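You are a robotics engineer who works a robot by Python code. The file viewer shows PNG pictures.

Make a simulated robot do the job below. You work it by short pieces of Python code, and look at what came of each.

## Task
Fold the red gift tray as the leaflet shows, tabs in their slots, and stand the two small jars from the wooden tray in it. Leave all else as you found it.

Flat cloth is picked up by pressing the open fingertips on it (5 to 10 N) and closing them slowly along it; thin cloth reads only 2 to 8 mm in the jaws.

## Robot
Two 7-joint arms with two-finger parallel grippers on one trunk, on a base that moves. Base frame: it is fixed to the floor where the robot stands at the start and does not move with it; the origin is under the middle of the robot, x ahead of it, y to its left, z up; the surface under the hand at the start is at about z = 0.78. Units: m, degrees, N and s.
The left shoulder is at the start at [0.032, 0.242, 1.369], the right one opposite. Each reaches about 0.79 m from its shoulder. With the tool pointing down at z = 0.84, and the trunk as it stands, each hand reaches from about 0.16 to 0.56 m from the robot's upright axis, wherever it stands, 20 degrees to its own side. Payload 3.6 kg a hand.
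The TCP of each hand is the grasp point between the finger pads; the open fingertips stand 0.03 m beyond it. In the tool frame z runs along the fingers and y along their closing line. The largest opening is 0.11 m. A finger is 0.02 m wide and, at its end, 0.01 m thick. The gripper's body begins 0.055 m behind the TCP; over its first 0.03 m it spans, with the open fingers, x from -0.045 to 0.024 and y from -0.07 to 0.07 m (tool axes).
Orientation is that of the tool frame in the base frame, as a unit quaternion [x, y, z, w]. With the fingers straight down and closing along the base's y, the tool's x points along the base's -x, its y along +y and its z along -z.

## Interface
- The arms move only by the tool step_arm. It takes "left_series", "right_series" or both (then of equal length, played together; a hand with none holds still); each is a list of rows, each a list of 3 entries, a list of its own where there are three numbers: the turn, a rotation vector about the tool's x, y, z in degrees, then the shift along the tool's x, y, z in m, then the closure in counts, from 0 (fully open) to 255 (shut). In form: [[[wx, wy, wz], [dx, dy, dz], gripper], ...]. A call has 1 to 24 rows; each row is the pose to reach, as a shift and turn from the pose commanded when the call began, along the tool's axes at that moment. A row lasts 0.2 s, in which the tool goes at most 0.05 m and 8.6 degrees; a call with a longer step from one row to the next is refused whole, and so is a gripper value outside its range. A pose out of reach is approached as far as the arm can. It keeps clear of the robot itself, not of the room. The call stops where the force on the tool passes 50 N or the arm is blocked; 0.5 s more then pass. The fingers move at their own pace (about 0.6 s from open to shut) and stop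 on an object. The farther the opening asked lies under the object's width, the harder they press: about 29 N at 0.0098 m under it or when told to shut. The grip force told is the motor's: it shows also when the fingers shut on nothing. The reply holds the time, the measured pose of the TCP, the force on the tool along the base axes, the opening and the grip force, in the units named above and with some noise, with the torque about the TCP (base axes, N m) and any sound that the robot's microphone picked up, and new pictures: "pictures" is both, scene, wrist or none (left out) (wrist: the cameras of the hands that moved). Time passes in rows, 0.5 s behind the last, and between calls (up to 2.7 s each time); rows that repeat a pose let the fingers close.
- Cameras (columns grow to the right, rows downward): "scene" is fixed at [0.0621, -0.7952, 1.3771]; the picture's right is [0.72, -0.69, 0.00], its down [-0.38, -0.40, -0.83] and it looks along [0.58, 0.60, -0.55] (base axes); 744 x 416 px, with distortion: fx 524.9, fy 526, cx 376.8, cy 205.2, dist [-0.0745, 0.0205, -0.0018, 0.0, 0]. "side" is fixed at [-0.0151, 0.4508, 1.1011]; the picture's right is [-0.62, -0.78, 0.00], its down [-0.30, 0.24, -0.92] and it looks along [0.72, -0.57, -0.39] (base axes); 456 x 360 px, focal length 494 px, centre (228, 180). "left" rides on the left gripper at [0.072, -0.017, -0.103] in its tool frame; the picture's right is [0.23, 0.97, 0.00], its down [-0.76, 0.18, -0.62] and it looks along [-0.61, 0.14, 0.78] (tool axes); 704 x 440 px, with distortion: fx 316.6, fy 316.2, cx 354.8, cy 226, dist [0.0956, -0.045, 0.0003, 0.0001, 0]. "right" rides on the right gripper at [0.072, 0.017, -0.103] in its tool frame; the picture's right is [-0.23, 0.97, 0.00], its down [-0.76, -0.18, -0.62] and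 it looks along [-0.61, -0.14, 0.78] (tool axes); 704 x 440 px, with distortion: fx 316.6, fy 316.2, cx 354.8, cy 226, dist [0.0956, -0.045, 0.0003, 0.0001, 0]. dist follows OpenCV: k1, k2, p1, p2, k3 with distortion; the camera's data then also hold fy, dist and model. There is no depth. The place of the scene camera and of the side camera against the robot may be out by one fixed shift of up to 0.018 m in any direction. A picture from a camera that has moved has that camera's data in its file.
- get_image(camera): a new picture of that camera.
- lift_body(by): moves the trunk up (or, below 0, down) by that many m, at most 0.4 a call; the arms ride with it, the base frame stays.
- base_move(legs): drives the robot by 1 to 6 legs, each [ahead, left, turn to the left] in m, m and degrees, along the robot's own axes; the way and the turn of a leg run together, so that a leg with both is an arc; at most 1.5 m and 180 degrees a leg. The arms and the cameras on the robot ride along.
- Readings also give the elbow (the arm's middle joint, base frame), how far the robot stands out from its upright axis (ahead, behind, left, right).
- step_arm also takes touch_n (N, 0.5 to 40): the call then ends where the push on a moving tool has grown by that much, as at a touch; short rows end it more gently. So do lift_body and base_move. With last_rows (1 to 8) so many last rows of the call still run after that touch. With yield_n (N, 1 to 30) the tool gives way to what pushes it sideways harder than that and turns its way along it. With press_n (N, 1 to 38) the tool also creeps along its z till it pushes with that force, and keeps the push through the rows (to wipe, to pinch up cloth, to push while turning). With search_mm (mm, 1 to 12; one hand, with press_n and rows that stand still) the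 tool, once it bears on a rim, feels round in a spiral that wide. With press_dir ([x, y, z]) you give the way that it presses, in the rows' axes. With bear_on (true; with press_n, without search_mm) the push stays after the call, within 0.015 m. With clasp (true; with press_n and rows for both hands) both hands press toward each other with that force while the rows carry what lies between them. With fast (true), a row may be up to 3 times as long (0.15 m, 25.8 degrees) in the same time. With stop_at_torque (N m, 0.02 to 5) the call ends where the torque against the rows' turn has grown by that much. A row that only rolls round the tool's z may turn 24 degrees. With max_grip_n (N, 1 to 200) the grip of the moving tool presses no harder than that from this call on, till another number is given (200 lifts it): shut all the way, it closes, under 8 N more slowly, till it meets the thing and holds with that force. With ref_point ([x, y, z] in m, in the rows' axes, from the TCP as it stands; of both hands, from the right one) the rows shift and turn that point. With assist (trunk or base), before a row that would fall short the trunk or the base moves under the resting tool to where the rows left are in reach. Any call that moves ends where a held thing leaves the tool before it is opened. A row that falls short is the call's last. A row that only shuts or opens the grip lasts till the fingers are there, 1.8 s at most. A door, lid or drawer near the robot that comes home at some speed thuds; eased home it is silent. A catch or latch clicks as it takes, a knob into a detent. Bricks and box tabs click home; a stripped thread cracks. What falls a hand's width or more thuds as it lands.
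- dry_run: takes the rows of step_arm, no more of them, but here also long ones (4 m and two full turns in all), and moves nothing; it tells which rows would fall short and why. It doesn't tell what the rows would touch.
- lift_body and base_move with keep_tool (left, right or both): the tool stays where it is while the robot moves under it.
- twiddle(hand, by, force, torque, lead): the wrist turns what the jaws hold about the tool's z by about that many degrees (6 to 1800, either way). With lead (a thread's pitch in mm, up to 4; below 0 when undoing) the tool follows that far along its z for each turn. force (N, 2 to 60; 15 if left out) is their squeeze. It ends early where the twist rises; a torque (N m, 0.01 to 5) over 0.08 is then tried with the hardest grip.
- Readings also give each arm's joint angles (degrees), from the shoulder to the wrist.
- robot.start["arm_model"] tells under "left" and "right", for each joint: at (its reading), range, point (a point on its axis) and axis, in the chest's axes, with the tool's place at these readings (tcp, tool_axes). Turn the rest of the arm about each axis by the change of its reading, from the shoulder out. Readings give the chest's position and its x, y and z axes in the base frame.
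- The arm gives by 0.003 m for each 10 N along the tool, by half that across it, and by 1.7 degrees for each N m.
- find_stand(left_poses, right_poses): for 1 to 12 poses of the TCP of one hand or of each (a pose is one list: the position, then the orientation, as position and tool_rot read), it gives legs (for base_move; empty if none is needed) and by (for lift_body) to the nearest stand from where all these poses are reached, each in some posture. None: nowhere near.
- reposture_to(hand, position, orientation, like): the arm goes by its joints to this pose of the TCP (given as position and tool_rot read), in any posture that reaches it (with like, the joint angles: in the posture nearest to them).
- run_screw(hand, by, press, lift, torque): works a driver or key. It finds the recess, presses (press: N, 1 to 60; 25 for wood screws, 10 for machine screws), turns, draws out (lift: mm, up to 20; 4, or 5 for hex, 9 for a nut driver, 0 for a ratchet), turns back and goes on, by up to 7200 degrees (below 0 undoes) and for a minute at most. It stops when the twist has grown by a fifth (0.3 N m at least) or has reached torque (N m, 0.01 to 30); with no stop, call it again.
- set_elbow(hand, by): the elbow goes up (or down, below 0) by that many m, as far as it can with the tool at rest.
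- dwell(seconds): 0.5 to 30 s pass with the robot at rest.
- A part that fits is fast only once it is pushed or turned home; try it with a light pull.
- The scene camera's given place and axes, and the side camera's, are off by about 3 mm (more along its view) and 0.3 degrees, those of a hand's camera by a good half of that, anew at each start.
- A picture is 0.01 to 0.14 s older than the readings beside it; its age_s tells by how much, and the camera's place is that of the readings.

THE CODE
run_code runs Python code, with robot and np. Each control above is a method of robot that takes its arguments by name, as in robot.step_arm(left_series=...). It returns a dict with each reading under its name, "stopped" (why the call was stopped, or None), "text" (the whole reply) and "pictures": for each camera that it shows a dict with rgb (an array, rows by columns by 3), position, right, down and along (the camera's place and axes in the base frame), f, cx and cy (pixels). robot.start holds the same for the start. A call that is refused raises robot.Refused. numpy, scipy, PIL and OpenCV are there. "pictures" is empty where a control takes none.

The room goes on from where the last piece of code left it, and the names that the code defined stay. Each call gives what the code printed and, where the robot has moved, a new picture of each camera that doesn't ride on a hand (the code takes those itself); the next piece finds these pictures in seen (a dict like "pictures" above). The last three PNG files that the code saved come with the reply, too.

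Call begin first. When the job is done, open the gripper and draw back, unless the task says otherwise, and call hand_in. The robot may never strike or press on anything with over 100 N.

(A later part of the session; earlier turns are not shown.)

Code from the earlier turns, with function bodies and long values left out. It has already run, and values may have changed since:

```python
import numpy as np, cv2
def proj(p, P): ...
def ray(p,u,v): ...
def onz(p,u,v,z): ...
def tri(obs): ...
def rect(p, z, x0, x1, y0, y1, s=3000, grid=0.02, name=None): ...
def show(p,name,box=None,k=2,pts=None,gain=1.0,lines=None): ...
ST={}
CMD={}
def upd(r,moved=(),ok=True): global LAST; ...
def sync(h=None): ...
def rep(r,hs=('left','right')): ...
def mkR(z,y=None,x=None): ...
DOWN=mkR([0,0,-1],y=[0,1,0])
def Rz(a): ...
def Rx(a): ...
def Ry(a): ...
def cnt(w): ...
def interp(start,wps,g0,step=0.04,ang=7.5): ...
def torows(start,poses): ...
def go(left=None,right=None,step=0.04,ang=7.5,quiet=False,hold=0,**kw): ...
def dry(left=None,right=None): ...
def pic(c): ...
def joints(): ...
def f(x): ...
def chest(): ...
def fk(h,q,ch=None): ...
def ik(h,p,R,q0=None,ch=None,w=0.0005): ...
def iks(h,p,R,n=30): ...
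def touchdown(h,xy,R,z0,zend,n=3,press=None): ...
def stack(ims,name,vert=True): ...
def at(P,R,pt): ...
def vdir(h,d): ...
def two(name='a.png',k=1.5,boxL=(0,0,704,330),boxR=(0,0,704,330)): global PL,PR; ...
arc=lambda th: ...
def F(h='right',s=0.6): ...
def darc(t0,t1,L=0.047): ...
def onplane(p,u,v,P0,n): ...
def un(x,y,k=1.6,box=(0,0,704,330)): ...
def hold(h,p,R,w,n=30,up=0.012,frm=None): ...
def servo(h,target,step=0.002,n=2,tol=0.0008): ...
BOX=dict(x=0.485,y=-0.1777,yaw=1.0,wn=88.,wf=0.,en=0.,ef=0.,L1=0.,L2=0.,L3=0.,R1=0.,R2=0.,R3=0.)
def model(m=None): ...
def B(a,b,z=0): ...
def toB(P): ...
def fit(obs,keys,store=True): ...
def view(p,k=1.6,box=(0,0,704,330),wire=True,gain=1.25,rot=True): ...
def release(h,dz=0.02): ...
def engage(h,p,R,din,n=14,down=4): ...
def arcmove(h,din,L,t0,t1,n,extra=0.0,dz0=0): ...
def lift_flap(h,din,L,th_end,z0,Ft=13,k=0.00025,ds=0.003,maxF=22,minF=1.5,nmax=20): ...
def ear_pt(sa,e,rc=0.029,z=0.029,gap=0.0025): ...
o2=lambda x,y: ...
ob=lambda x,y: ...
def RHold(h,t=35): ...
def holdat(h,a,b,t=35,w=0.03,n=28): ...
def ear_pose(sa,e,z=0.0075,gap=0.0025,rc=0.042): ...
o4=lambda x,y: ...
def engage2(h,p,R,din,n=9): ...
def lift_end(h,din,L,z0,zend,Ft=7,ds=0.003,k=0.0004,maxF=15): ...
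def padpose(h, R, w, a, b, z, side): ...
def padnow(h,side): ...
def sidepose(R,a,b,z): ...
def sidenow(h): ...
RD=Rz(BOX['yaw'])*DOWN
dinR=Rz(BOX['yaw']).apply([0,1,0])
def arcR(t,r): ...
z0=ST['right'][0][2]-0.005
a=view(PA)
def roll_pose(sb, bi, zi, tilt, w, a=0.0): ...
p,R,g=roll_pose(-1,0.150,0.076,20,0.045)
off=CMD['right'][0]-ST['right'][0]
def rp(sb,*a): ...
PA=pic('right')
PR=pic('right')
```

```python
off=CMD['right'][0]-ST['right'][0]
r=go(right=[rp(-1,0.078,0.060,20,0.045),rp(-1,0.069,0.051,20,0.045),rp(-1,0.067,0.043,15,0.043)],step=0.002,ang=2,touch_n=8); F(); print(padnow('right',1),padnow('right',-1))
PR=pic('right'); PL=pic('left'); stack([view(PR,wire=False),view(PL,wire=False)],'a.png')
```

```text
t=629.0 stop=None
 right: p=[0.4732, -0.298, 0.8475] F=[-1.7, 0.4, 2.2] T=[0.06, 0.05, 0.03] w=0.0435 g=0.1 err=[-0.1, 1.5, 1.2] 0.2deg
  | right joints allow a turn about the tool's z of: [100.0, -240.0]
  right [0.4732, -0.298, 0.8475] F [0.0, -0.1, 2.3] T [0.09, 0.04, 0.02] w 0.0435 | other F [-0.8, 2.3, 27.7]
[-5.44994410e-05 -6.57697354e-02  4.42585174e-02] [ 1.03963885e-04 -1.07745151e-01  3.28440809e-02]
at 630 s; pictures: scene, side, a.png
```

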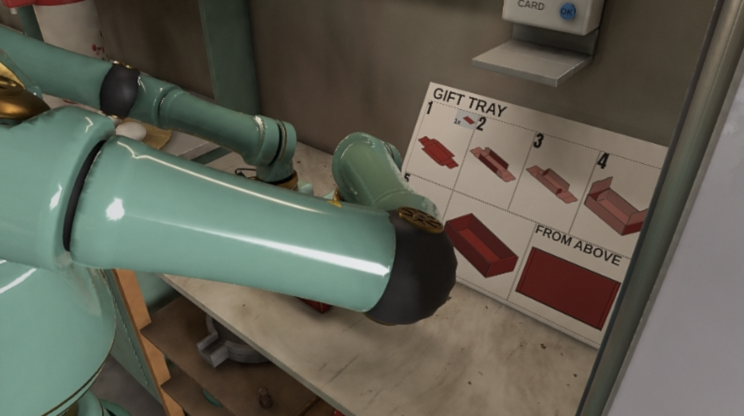

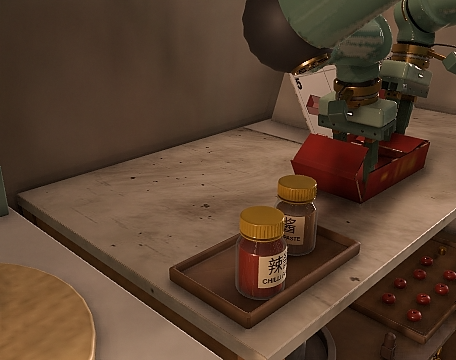

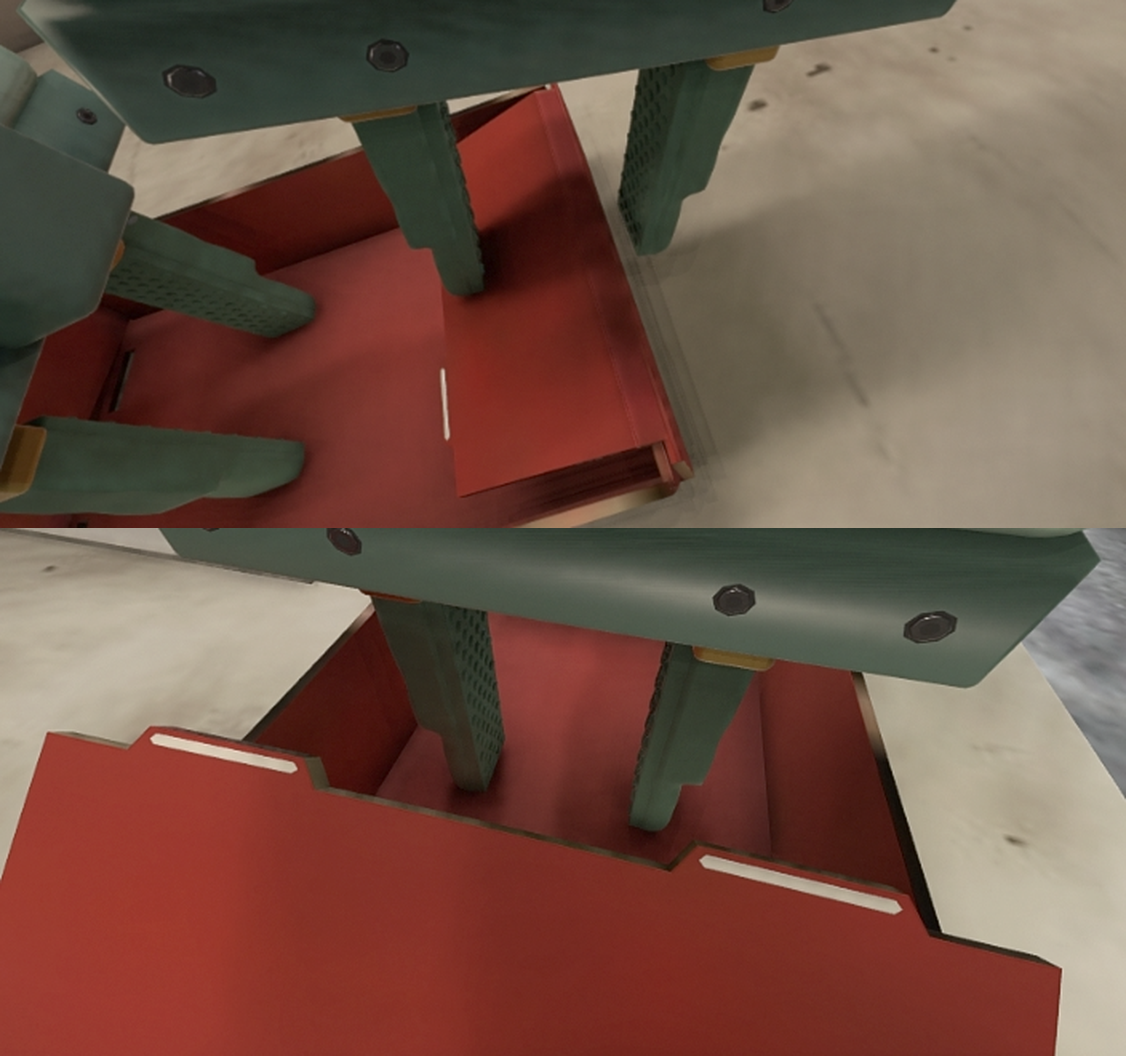

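```python
off=CMD['right'][0]-ST['right'][0]
for st in [(0.068,0.036,10,0.040),(0.072,0.029,6,0.035),(0.078,0.023,3,0.029),(0.085,0.019,1,0.022)]:
    r=go(right=[rp(-1,*st)],step=0.002,ang=2,touch_n=10,quiet=True); r2=F(); print(np.round(padnow('right',1),4),np.round(padnow('right',-1),4),r2['right_grasp_force'])
    if r['stopped']: break
PR=pic('right'); view(PR,k=2,wire=False,gain=1.6).save('a.png')
```

```text
right [0.4725, -0.2988, 0.8413] F [0.6, 0.5, 2.1] T [0.07, 0.03, -0.01] w 0.0404 | other F [-1.3, 3.4, 28.2]
[-0.0006 -0.0701  0.0354] [-0.0006 -0.1099  0.0282] 0.0
  right [0.4731, -0.2977, 0.8367] F [0.2, 1.6, 1.6] T [0.04, 0.01, 0.02] w 0.0355 | other F [-1.3, 2.3, 27.9]
[ 0.0001 -0.0734  0.0288] [ 1.000e-04 -1.087e-01  2.500e-02] 0.4
  right [0.4731, -0.2986, 0.8325] F [-0.2, 2.1, 2.3] T [0.08, 0.02, -0.03] w 0.0288 | other F [-0.5, 2.4, 28.9]
[-0.     -0.0791  0.0234] [-1.000e-04 -1.078e-01  2.170e-02] 0.6
  right [0.4731, -0.2998, 0.829] F [-0.5, 4.3, 3.1] T [0.18, 0.02, -0.01] w 0.0224 | other F [-1.5, 2.3, 28.0]
[-0.0002 -0.0844  0.0193] [-0.0002 -0.1068  0.0187] 2.7
at 636 s; pictures: scene, side, a.png
```

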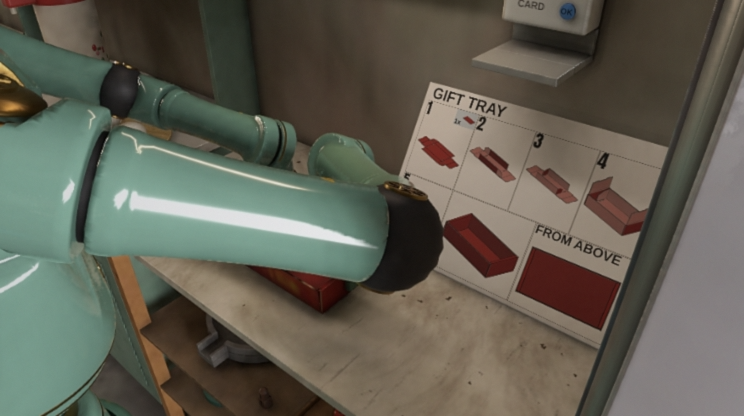

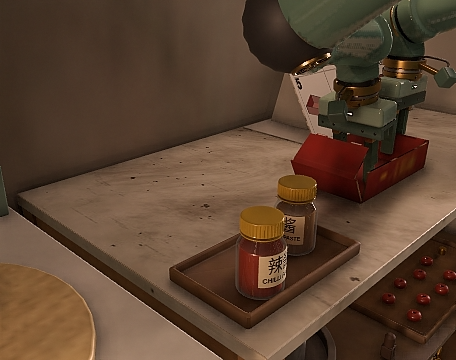

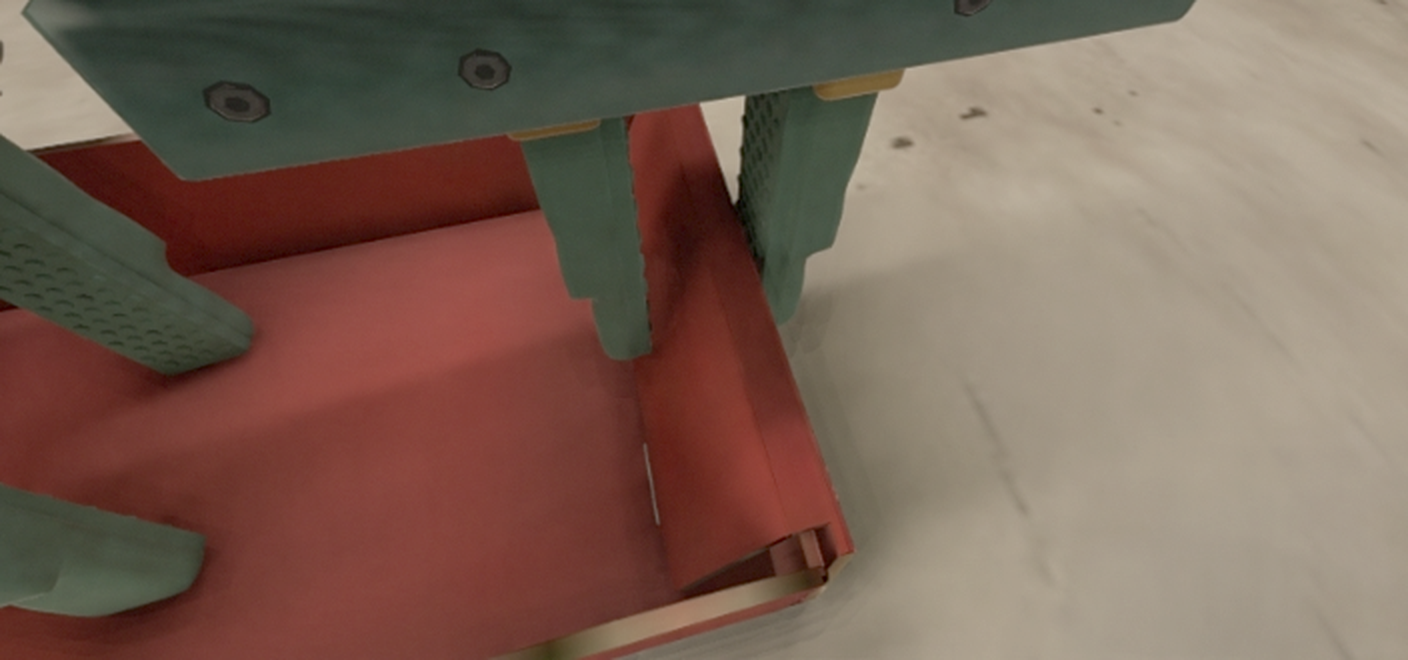

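```python
for st in [(0.089,0.017,0,0.017),(0.0935,0.016,0,0.012),(0.096,0.016,0,0.008)]:
    r=go(right=[rp(-1,*st)],step=0.002,ang=2,hold=2); print(np.round(padnow('right',1),4),np.round(padnow('right',-1),4))
    if r['stopped'] or 'click' in r['text']: break
PR=pic('right'); view(PR,k=2,wire=False,gain=1.6).save('a.png')
```

```text
t=637.0 stop=None
 right: p=[0.473, -0.2994, 0.829] F=[-0.5, 6.2, 7.0] T=[0.54, 0.05, 0.0] w=0.0206 g=11.6 err=[-0.5, 3.0, 3.2] 1.0deg
  | right joints allow a turn about the tool's z of: [90.0, -250.0]
[-0.0002 -0.0852  0.0192] [-0.0003 -0.1058  0.0188]
t=637.9 stop=None
 right: p=[0.4731, -0.3, 0.8292] F=[-3.0, 8.2, 12.0] T=[0.66, -0.05, -0.06] w=0.0193 g=19.8 err=[-0.7, 4.3, 4.4] 1.6deg
  | right joints allow a turn about the tool's z of: [90.0, -250.0]
[-0.0001 -0.0861  0.0195] [-0.0002 -0.1054  0.0189]
t=638.7 stop=None
 right: p=[0.4736, -0.3007, 0.8293] F=[-2.7, 9.3, 12.9] T=[0.88, 0.18, -0.02] w=0.0173 g=25.5 err=[-0.3, 4.1, 4.5] 1.9deg
  | right joints allow a turn about the tool's z of: [90.0, -250.0]
[ 0.0002 -0.0878  0.0196] [ 1.00e-04 -1.05e-01  1.90e-02]
at 639 s; pictures: scene, side, a.png
```

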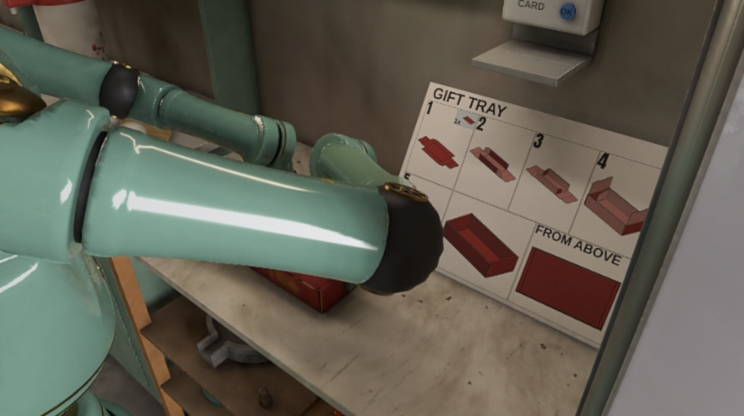

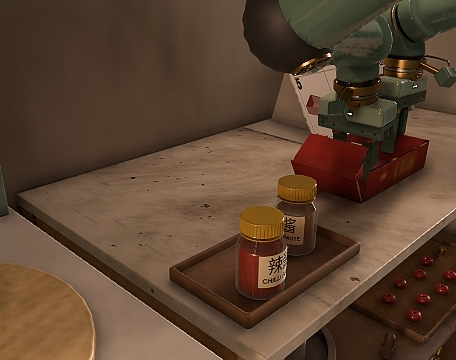

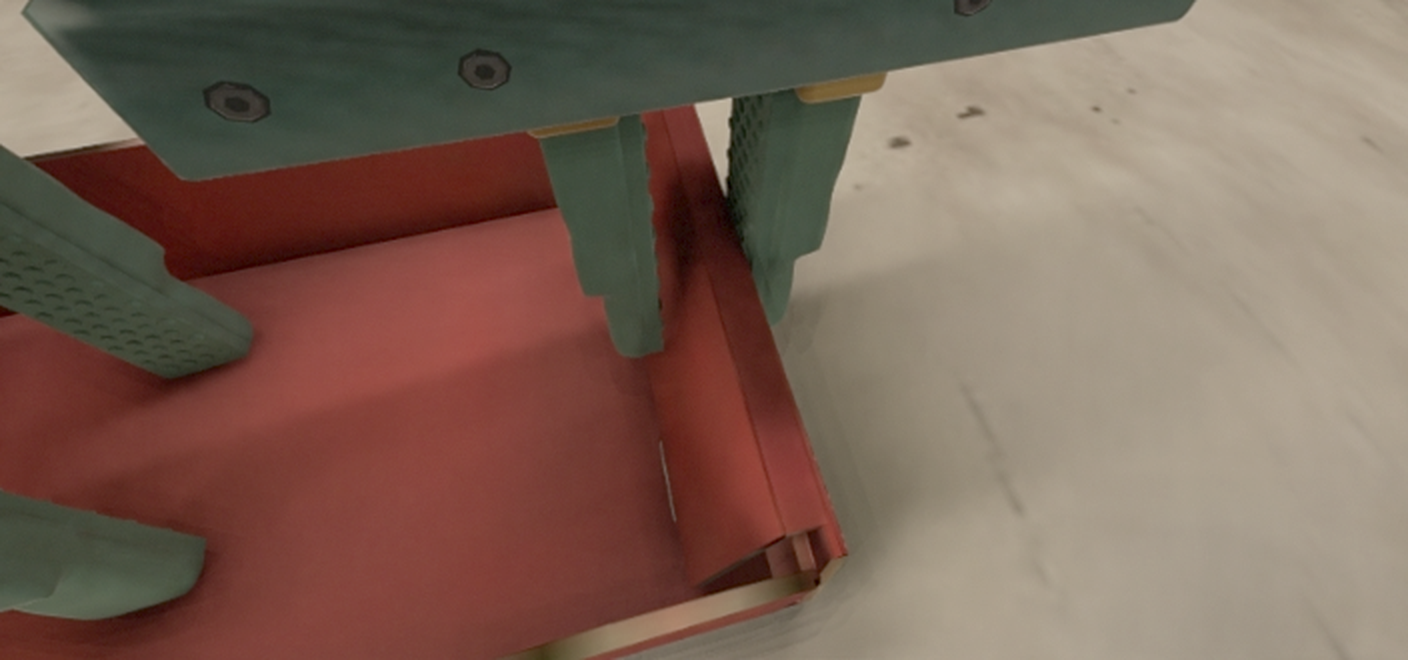

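```python
for i in range(3):
    r=go(right=[(CMD['right'][0]+dinR*0.0012+[0,0,0.002],None)],step=0.001,hold=2); print(np.round(padnow('right',1),4),np.round(padnow('right',-1),4))
    if r['stopped'] or 'click' in r['text']: break
PR=pic('right'); view(PR,k=2,wire=False,gain=1.6).save('a.png')
```

```text
t=639.8 stop=None
 right: p=[0.4736, -0.3007, 0.8293] F=[-0.7, 6.7, 4.5] T=[0.83, 0.12, -0.04] w=0.0171 g=24.9 err=[-0.1, 3.0, 2.5] 1.7deg
  | right joints allow a turn about the tool's z of: [90.0, -250.0]
[ 0.0002 -0.0879  0.0196] [ 1.00e-04 -1.05e-01  1.91e-02]
t=640.9 stop=None
 right: p=[0.4736, -0.3004, 0.8294] F=[0.0, 3.9, 2.8] T=[0.69, 0.07, -0.05] w=0.0175 g=24.3 err=[0.0, 2.1, 0.6] 1.5deg
  | right joints allow a turn about the tool's z of: [90.0, -250.0]
[ 0.0002 -0.0875  0.0196] [ 0.0002 -0.105   0.0192]
t=642.0 stop=None
 right: p=[0.4728, -0.3011, 0.8294] F=[-0.5, 2.2, -1.0] T=[0.49, 0.09, -0.06] w=0.0156 g=20.3 err=[-0.6, 0.2, -1.4] 0.8deg
  | right joints allow a turn about the tool's z of: [90.0, -250.0]
[-0.0007 -0.0895  0.0195] [-0.0008 -0.1051  0.0193]
at 642 s; pictures: scene, side, a.png
```

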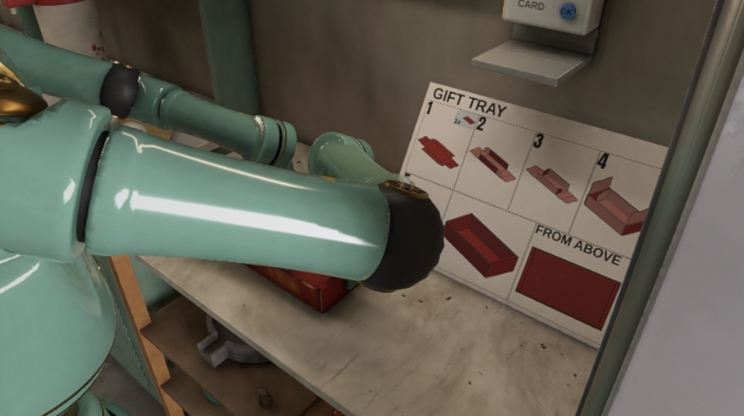

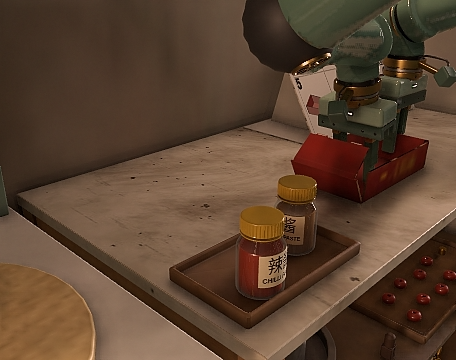

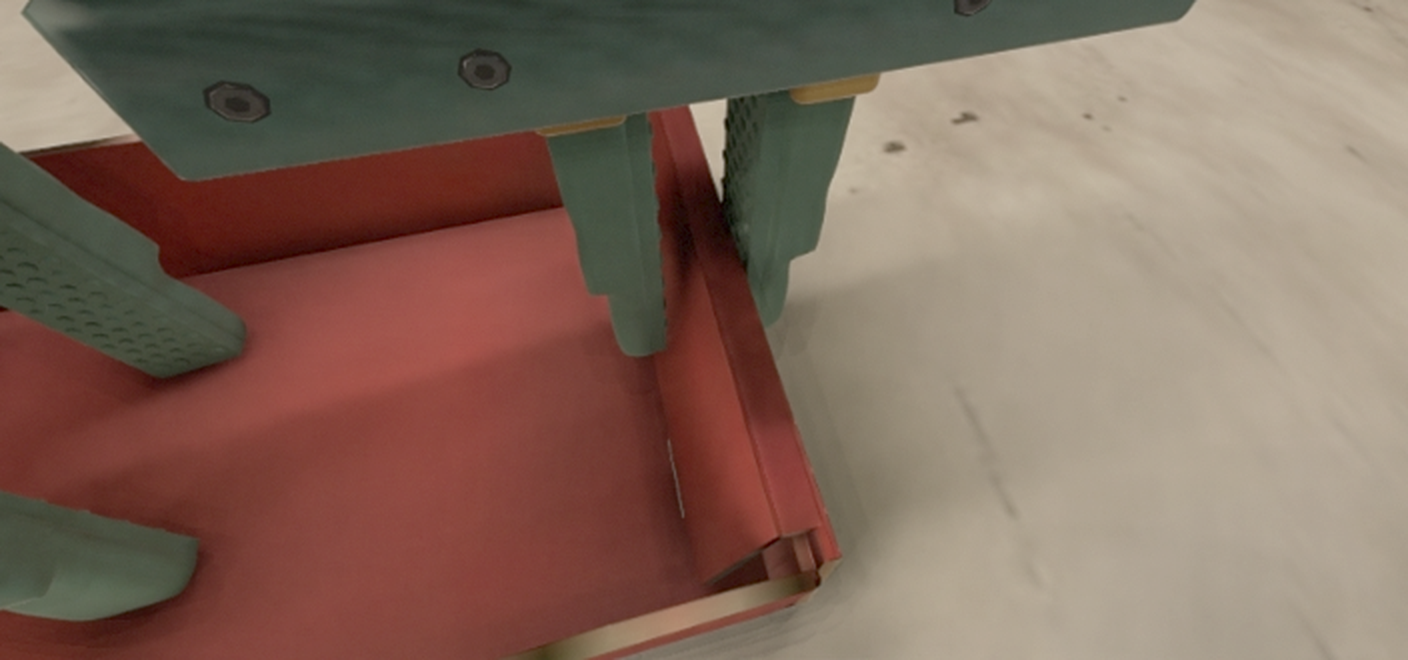

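```python
for dz,db,w in ((0.0015,0.0,0.006),(0.001,-0.001,0.004),(0.0,-0.0005,0.002)):
    r=go(right=[(CMD['right'][0]+dinR*db+[0,0,dz],None,cnt(w))],step=0.001,hold=3); print(np.round(padnow('right',1),4),np.round(padnow('right',-1),4))
    if r['stopped'] or 'click' in r['text']: break
PR=pic('right'); view(PR,k=2,wire=False,gain=1.6).save('a.png')
```

```text
t=643.6 stop=None
 right: p=[0.4719, -0.3031, 0.8315] F=[-0.4, -2.8, 0.7] T=[0.24, -0.11, -0.06] w=0.0107 g=14.7 err=[-1.5, -1.8, -0.8] 0.2deg
  | right joints allow a turn about the tool's z of: [90.0, -250.0]
[-0.0018 -0.0942  0.0215] [-0.0019 -0.1049  0.0215]
t=644.8 stop=None
 right: p=[0.473, -0.3048, 0.8323] F=[-2.0, -2.7, -0.7] T=[-0.08, 0.23, -0.05] w=0.009 g=14.5 err=[-0.5, -2.5, -1.0] 0.3deg
  | right joints allow a turn about the tool's z of: [90.0, -250.0]
[-0.0009 -0.0968  0.0223] [-0.001  -0.1058  0.0223]
t=645.8 stop=None
 right: p=[0.4734, -0.3046, 0.8323] F=[-4.3, -2.8, -3.0] T=[-0.01, -0.1, 0.0] w=0.0089 g=17.3 err=[-0.2, -1.8, -1.0] 0.3deg
  | right joints allow a turn about the tool's z of: [90.0, -250.0]
[-0.0006 -0.0969  0.0223] [-0.0006 -0.1058  0.0223]
at 646 s; pictures: scene, side, a.png
```

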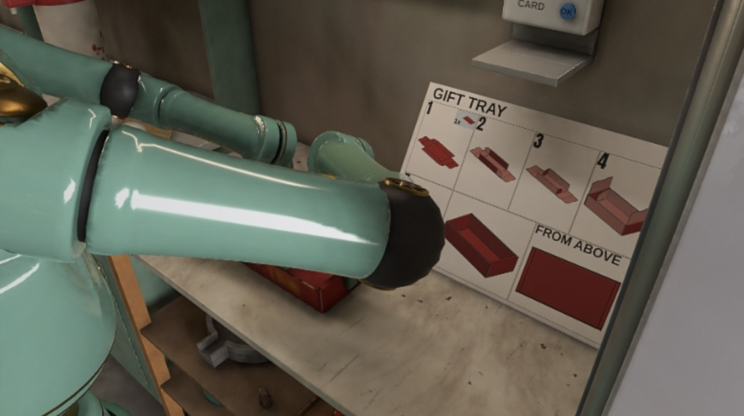

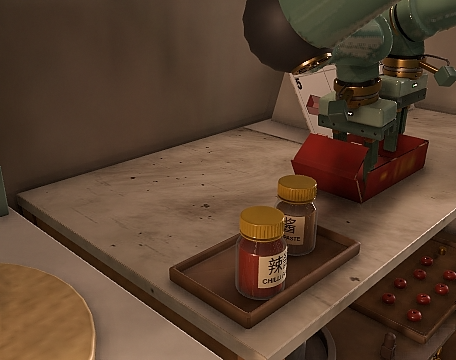

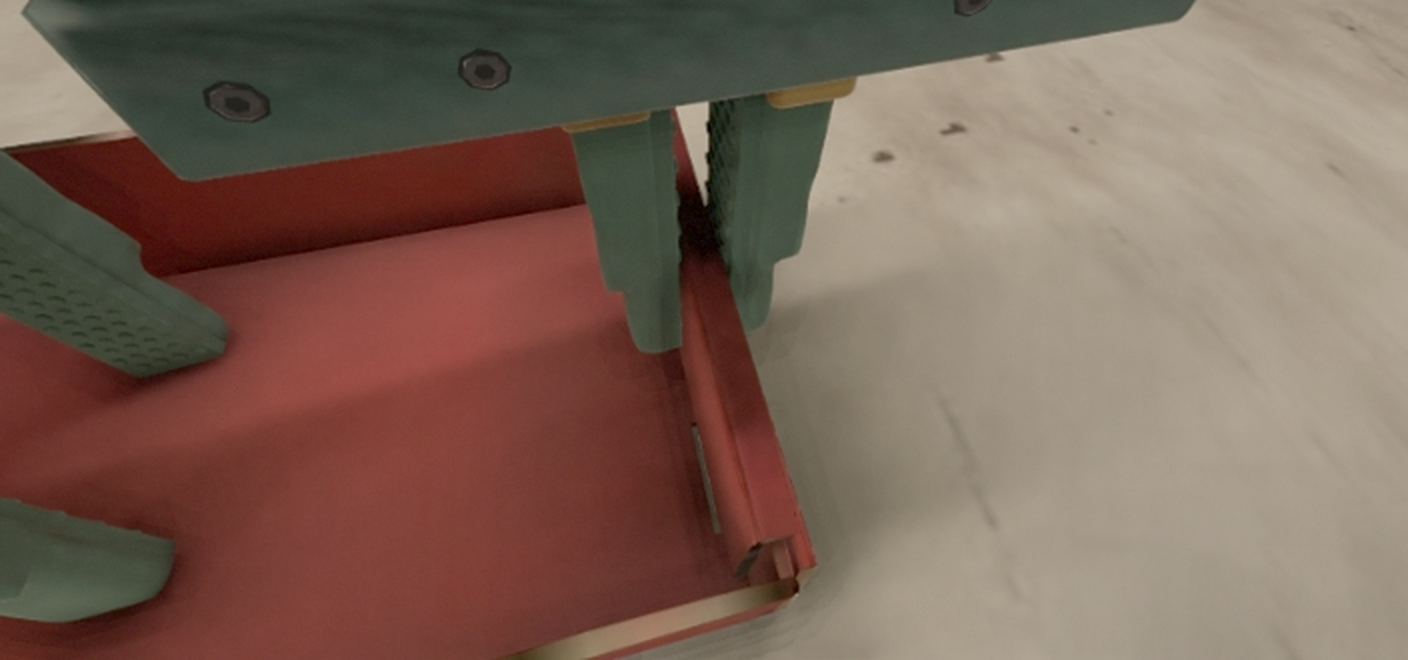

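```python
a=view(PR,k=7,box=(280,10,390,150),wire=False,gain=1.8)
r=go(right=[(CMD['right'][0]+dinR*0.001+[-0.001,0,-0.001],None,cnt(0.008))],step=0.001,hold=3)
r=go(right=[(CMD['right'][0]+[0,0,-0.004],None)],step=0.001,hold=2)
PR=pic('right'); b=view(PR,k=7,box=(280,10,390,150),wire=False,gain=1.8); stack([a,b],'a.png',vert=False)
print(r['text'])
```

```text
t=647.9 stop=None
 right: p=[0.4734, -0.3043, 0.8323] F=[1.0, -4.1, -2.3] T=[-0.07, 0.01, 0.01] w=0.0092 g=4.2 err=[0.9, -2.5, 0.0] 0.3deg
  | right joints allow a turn about the tool's z of: [90.0, -250.0]
t=649.1 stop=None
 right: p=[0.4736, -0.3025, 0.8296] F=[-1.3, -5.4, 7.5] T=[-0.15, 0.05, -0.01] w=0.0094 g=5.3 err=[1.1, -0.7, 1.3] 0.6deg
  | right joints allow a turn about the tool's z of: [90.0, -250.0]
time_s: 649.1
left_position: [0.459, -0.1765, 0.813]
left_tool_rot: [0.658, 0.75, -0.044, 0.053]
left_force: [0.4, 3.2, 28.1]
left_mean force: [0.2, 3.08, 27.84]
left_still pressing with: 28
left_wrist_torque: [0.22, 0.19, 0.05]
left_grip_width: 0.0407
left_grasp_force: 0.4
left_joint angles: [63.0, 11.4, -84.6, 80.9, 85.9, -90.2, 13.8]
left_elbow: [0.3356, 0.1081, 1.049]
right_position: [0.4736, -0.3025, 0.8296]
right_tool_rot: [-0.065, 0.998, -0.004, 0.003]
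right_force: [-1.3, -5.4, 7.5]
right_mean force: [-1.1, -6.15, 7.36]
right_wrist_torque: [-0.15, 0.05, -0.01]
right_grip_width: 0.0094
right_grasp_force: 5.3
right_joint angles: [71.8, 30.0, -92.5, 91.5, 94.2, -91.1, 84.4]
right_elbow: [0.3323, -0.5418, 1.0994]
right joints allow a turn about the tool's z of: [90.0, -250.0]
trunk travel left (down, up): [-0.336, 0.427]
robot x, y, heading: [0.0178, -0.1659, -0.1]
stands out: [0.515, 0.284, 0.339, 0.438]
chest position: [0.0509, -0.1688, 1.2237]
chest axes: [[0.9933, -0.0016, -0.1151], [0.0016, 1.0, 0.0002], [0.1151, -0.0004, 0.9934]]
at 649 s; pictures: scene, side, a.png
```

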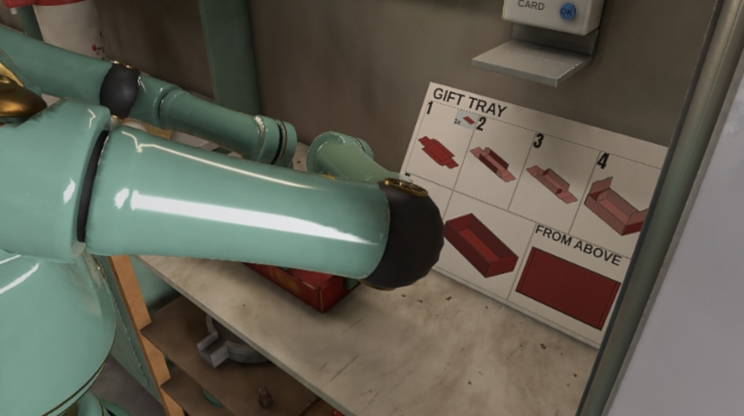

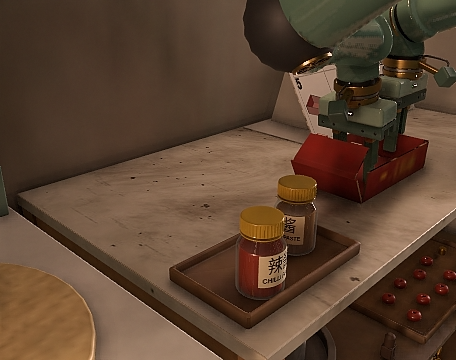

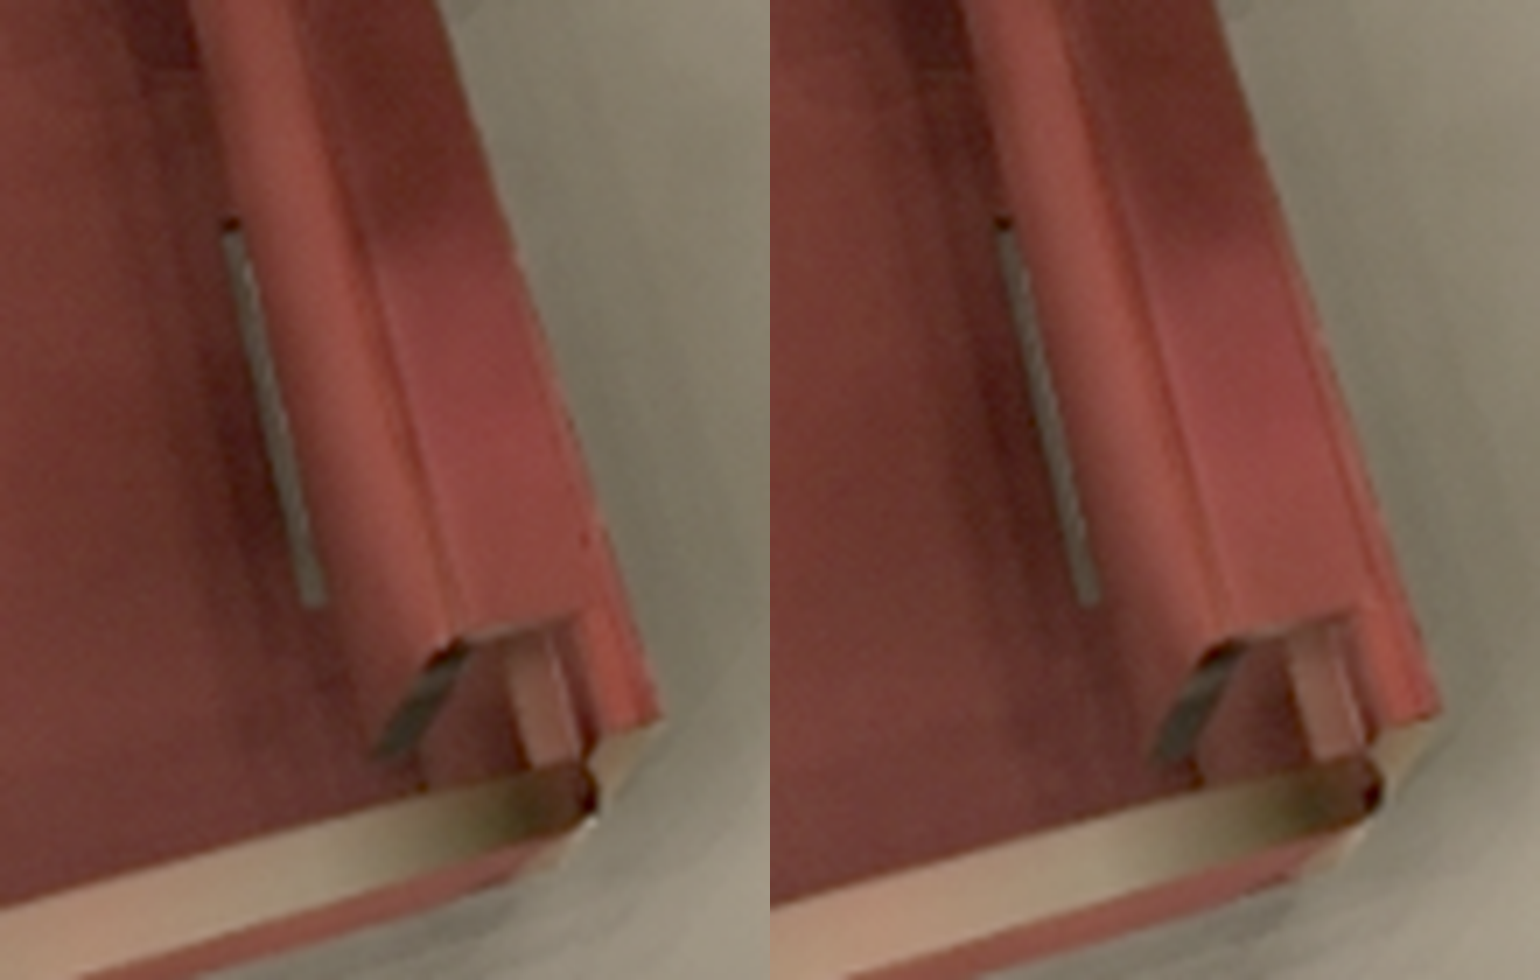

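```python
r=go(right=[(CMD['right'][0]+dinR*(-0.001)+[0,0,0.002],None,cnt(0.014))],step=0.001,hold=2)
r=go(right=[(None,None,cnt(0.03))],hold=3)
PA=pic('right'); sync('right')
go(right=[(CMD['right'][0]+[0,0,0.05],None)],step=0.01,hold=1)
PR=pic('right'); stack([view(PA,wire=False,gain=1.6),view(PR,wire=False,gain=1.6)],'a.png')
```

```text
t=651.4 stop=None
 right: p=[0.4728, -0.3035, 0.8297] F=[-0.4, 0.3, 0.4] T=[-0.02, 0.03, 0.03] w=0.0133 g=0.1 err=[0.2, -0.7, -0.6] 0.2deg
  | right joints allow a turn about the tool's z of: [90.0, -250.0]
t=652.5 stop=None
 right: p=[0.472, -0.3033, 0.8303] F=[-0.2, 0.0, 0.7] T=[0.02, -0.01, 0.02] w=0.0304 g=0.0 err=[-0.6, -0.5, 0.0] 0.2deg
  | right joints allow a turn about the tool's z of: [90.0, -250.0]
t=653.9 stop=None
 right: p=[0.4733, -0.3015, 0.8817] F=[0.3, -0.4, 0.0] T=[0.0, 0.01, -0.01] w=0.0304 g=0.1 err=[1.3, 1.8, 1.4] 0.2deg
  | right joints allow a turn about the tool's z of: [80.0, -260.0]
at 654 s; pictures: scene, side, a.png
```

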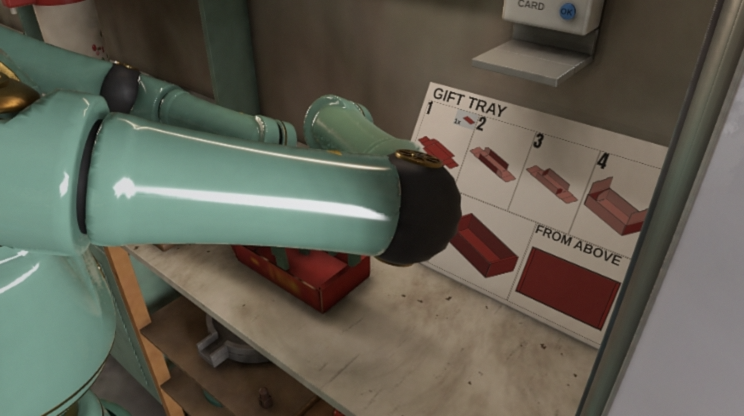

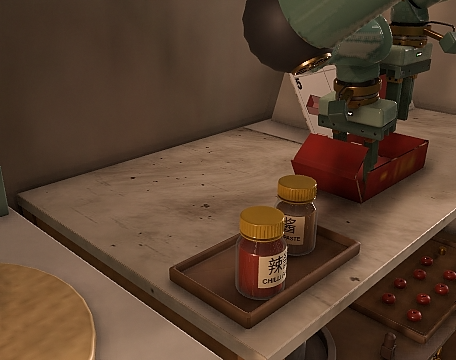

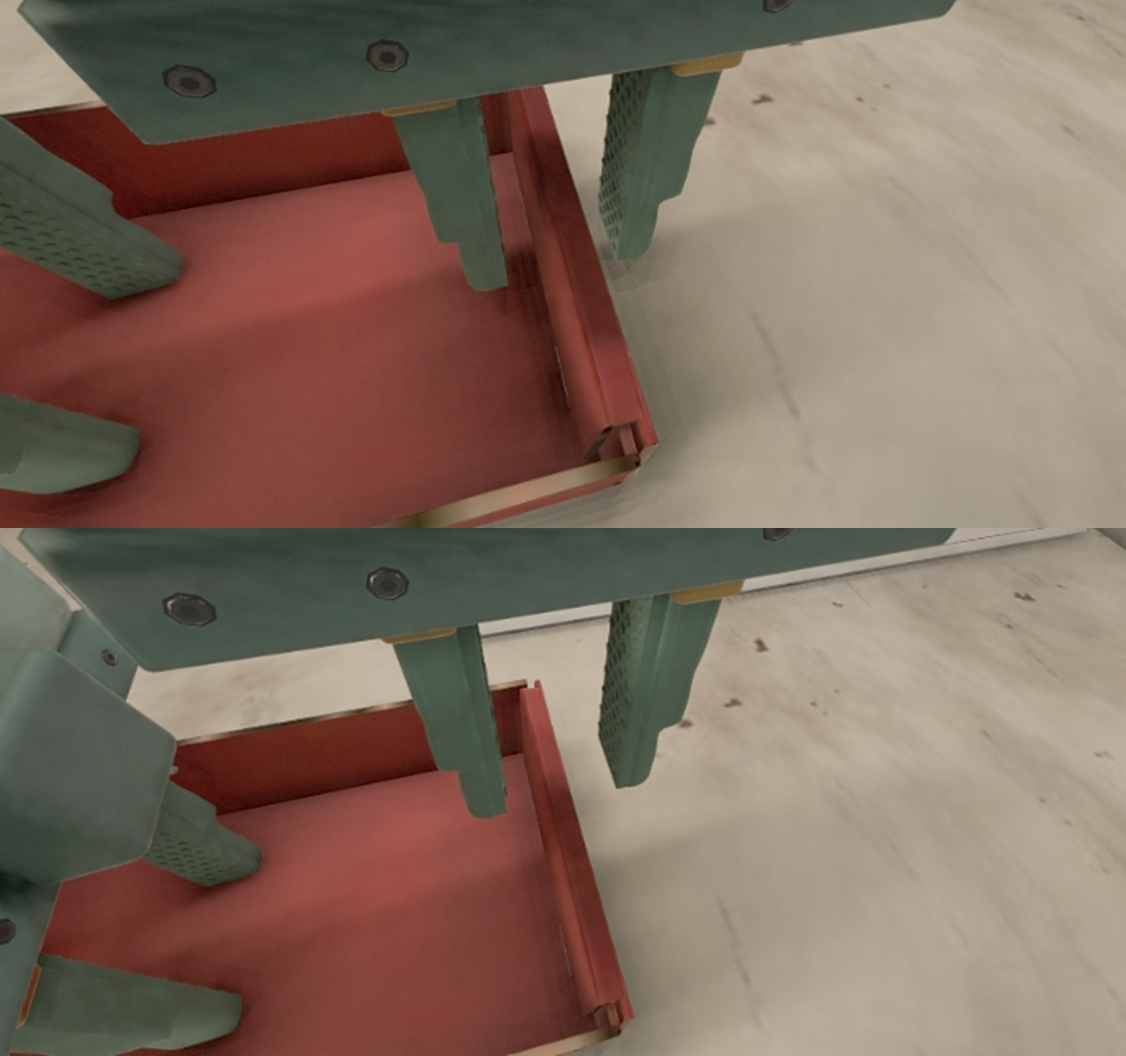

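```python
BOX.update(R1=89,R2=88,R3=88)
release('left',0.015)
go(left=[(CMD['left'][0]+[0,0,0.075],None),(B(0.0,0.13,0.16),RD,0)],step=0.02,quiet=True,hold=2); sync()
R=RHold('right',22); ph=at(B(0,-0.025,0.002),R,[0.01,0,0.03])
go(right=[(CMD['right'][0]+[0,0,0.02],None),(ph+[0,0,0.08],R,cnt(0.04)),(ph+[0,0,0.04],R)],step=0.02,quiet=True,hold=1); sync()
holdat('right',0,-0.025,t=22,w=0.04,n=28)
PL=pic('left'); PR=pic('right'); stack([view(PL),view(PR)],'a.png')
```

```text
t=666.3 stop=stopped in row 7 (right hand): the force on the tool changed by as much as was asked; the commanded pose now lies on the row's line, as far along as the tool got
 right: p=[0.4649, -0.2326, 0.8144] F=[0.2, -0.5, 0.6] T=[0.01, 0.01, 0.0] w=0.0404 g=0.0 err=[0.7, -1.7, 8.8] 0.2deg
  | right joints allow a turn about the tool's z of: [190.0, -150.0]
  | stopped in row 7 (right hand): the force on the tool changed by as much as was asked; the commanded pose now lies on the row's line, as far along as the tool got
t=667.9 stop=None
 right: p=[0.4646, -0.2324, 0.8141] F=[-3.3, -2.5, 28.9] T=[-0.03, 0.1, 0.01] w=0.0404 g=0.1 err=[-0.3, 0.2, -0.3] 0.5deg
  | right joints allow a turn about the tool's z of: [190.0, -140.0]
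at 668 s; pictures: scene, side, a.png
```

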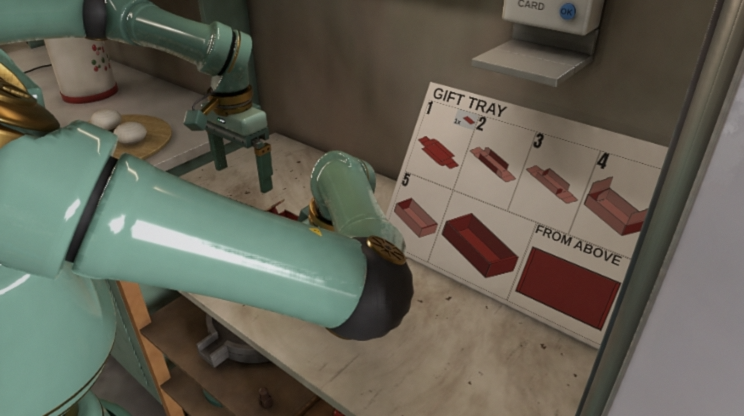

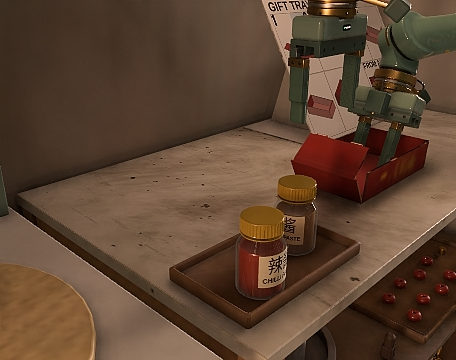

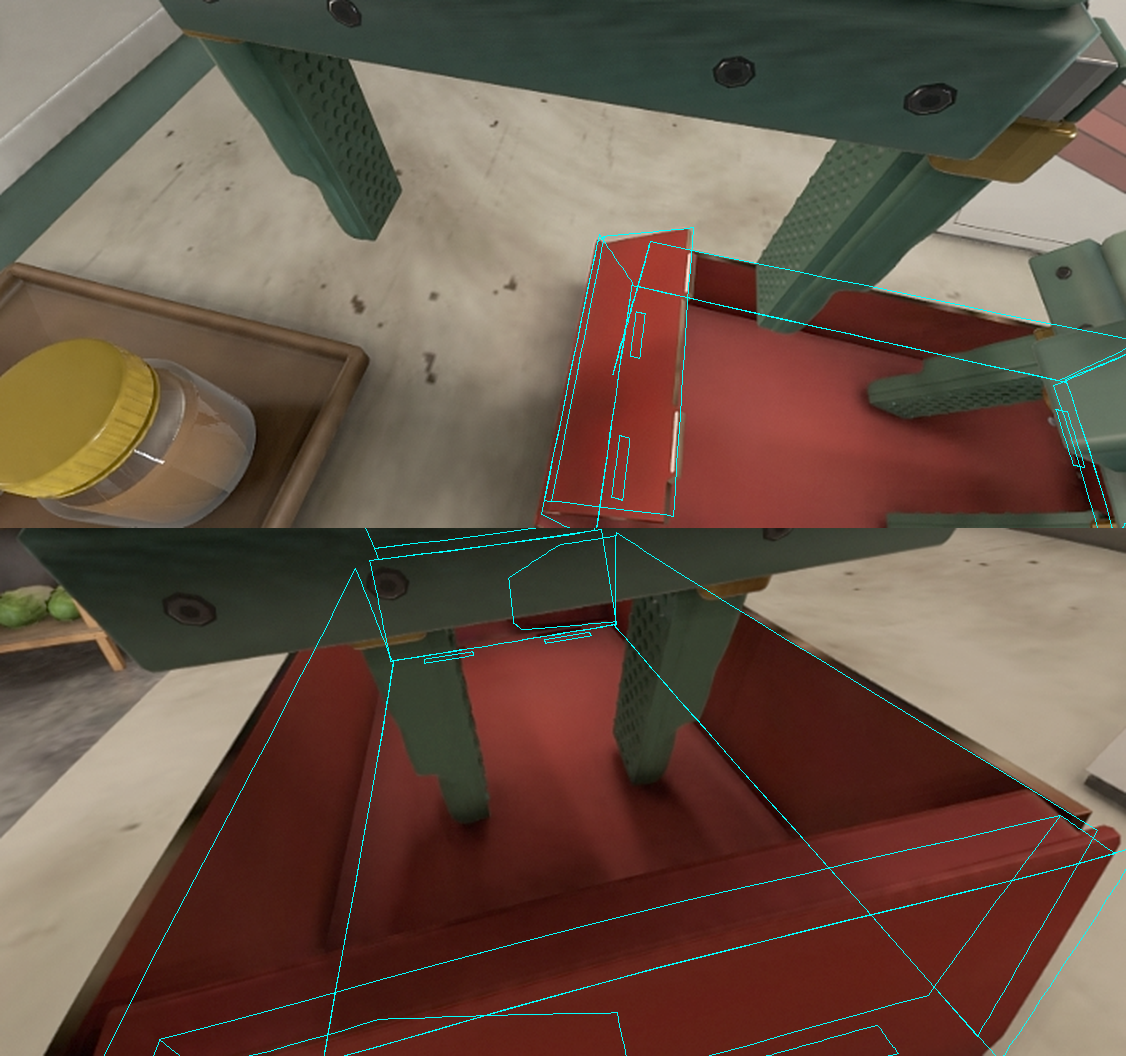

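```python
BOX['x']-=0.001; BOX['y']+=0.0005
sync('left')
p,R,g=roll_pose(1,0.138,0.075,20,0.045); print(ik('left',p,R))
go(left=[(p+[0,0,0.04],R,g),(p+[0,0,0.008],R)],step=0.015,quiet=True,hold=1); servo('left',p,step=0.004)
off=CMD['left'][0]-ST['left'][0]
go(left=[rp(1,0.105,0.072,20,0.045),rp(1,0.088,0.067,20,0.045)],step=0.003,touch_n=7,quiet=True); F('left')
PA=pic('left'); off=CMD['left'][0]-ST['left'][0]
r=go(left=[rp(1,0.077,0.060,20,0.045),rp(1,0.069,0.051,20,0.045),rp(1,0.067,0.043,15,0.043)],step=0.002,ang=2,touch_n=8); F('left'); print(padnow('left',-1),padnow('left',1))
PL=pic('left'); stack([view(PA,wire=False),view(PL,wire=False)],'a.png')
```

```text
(array([ 68.,  45., -86., 109.,  93., -74.,  91.]), 0.0, 0.0, array([0.286, 0.274, 1.108]))
  left [0.4425, -0.0844, 0.8668] F [0.6, 0.0, -0.3] T [0.0, -0.01, 0.0] w 0.0444 | other F [-2.9, -3.1, 27.7]
t=680.3 stop=None
 left: p=[0.4482, -0.1088, 0.8486] F=[-1.2, -0.4, 1.1] T=[-0.07, 0.02, 0.0] w=0.0425 g=0.3 err=[2.5, 0.5, 2.0] 0.3deg
  | left joints allow a turn about the tool's z of: [270.0, -70.0]
  left [0.4483, -0.1088, 0.8486] F [0.1, -0.6, 1.2] T [-0.03, 0.0, -0.01] w 0.0425 | other F [-2.7, -2.3, 27.4]
[0.00129454 0.06724154 0.04517562] [0.00123554 0.10827261 0.03409872]
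at 681 s; pictures: scene, side, a.png
```

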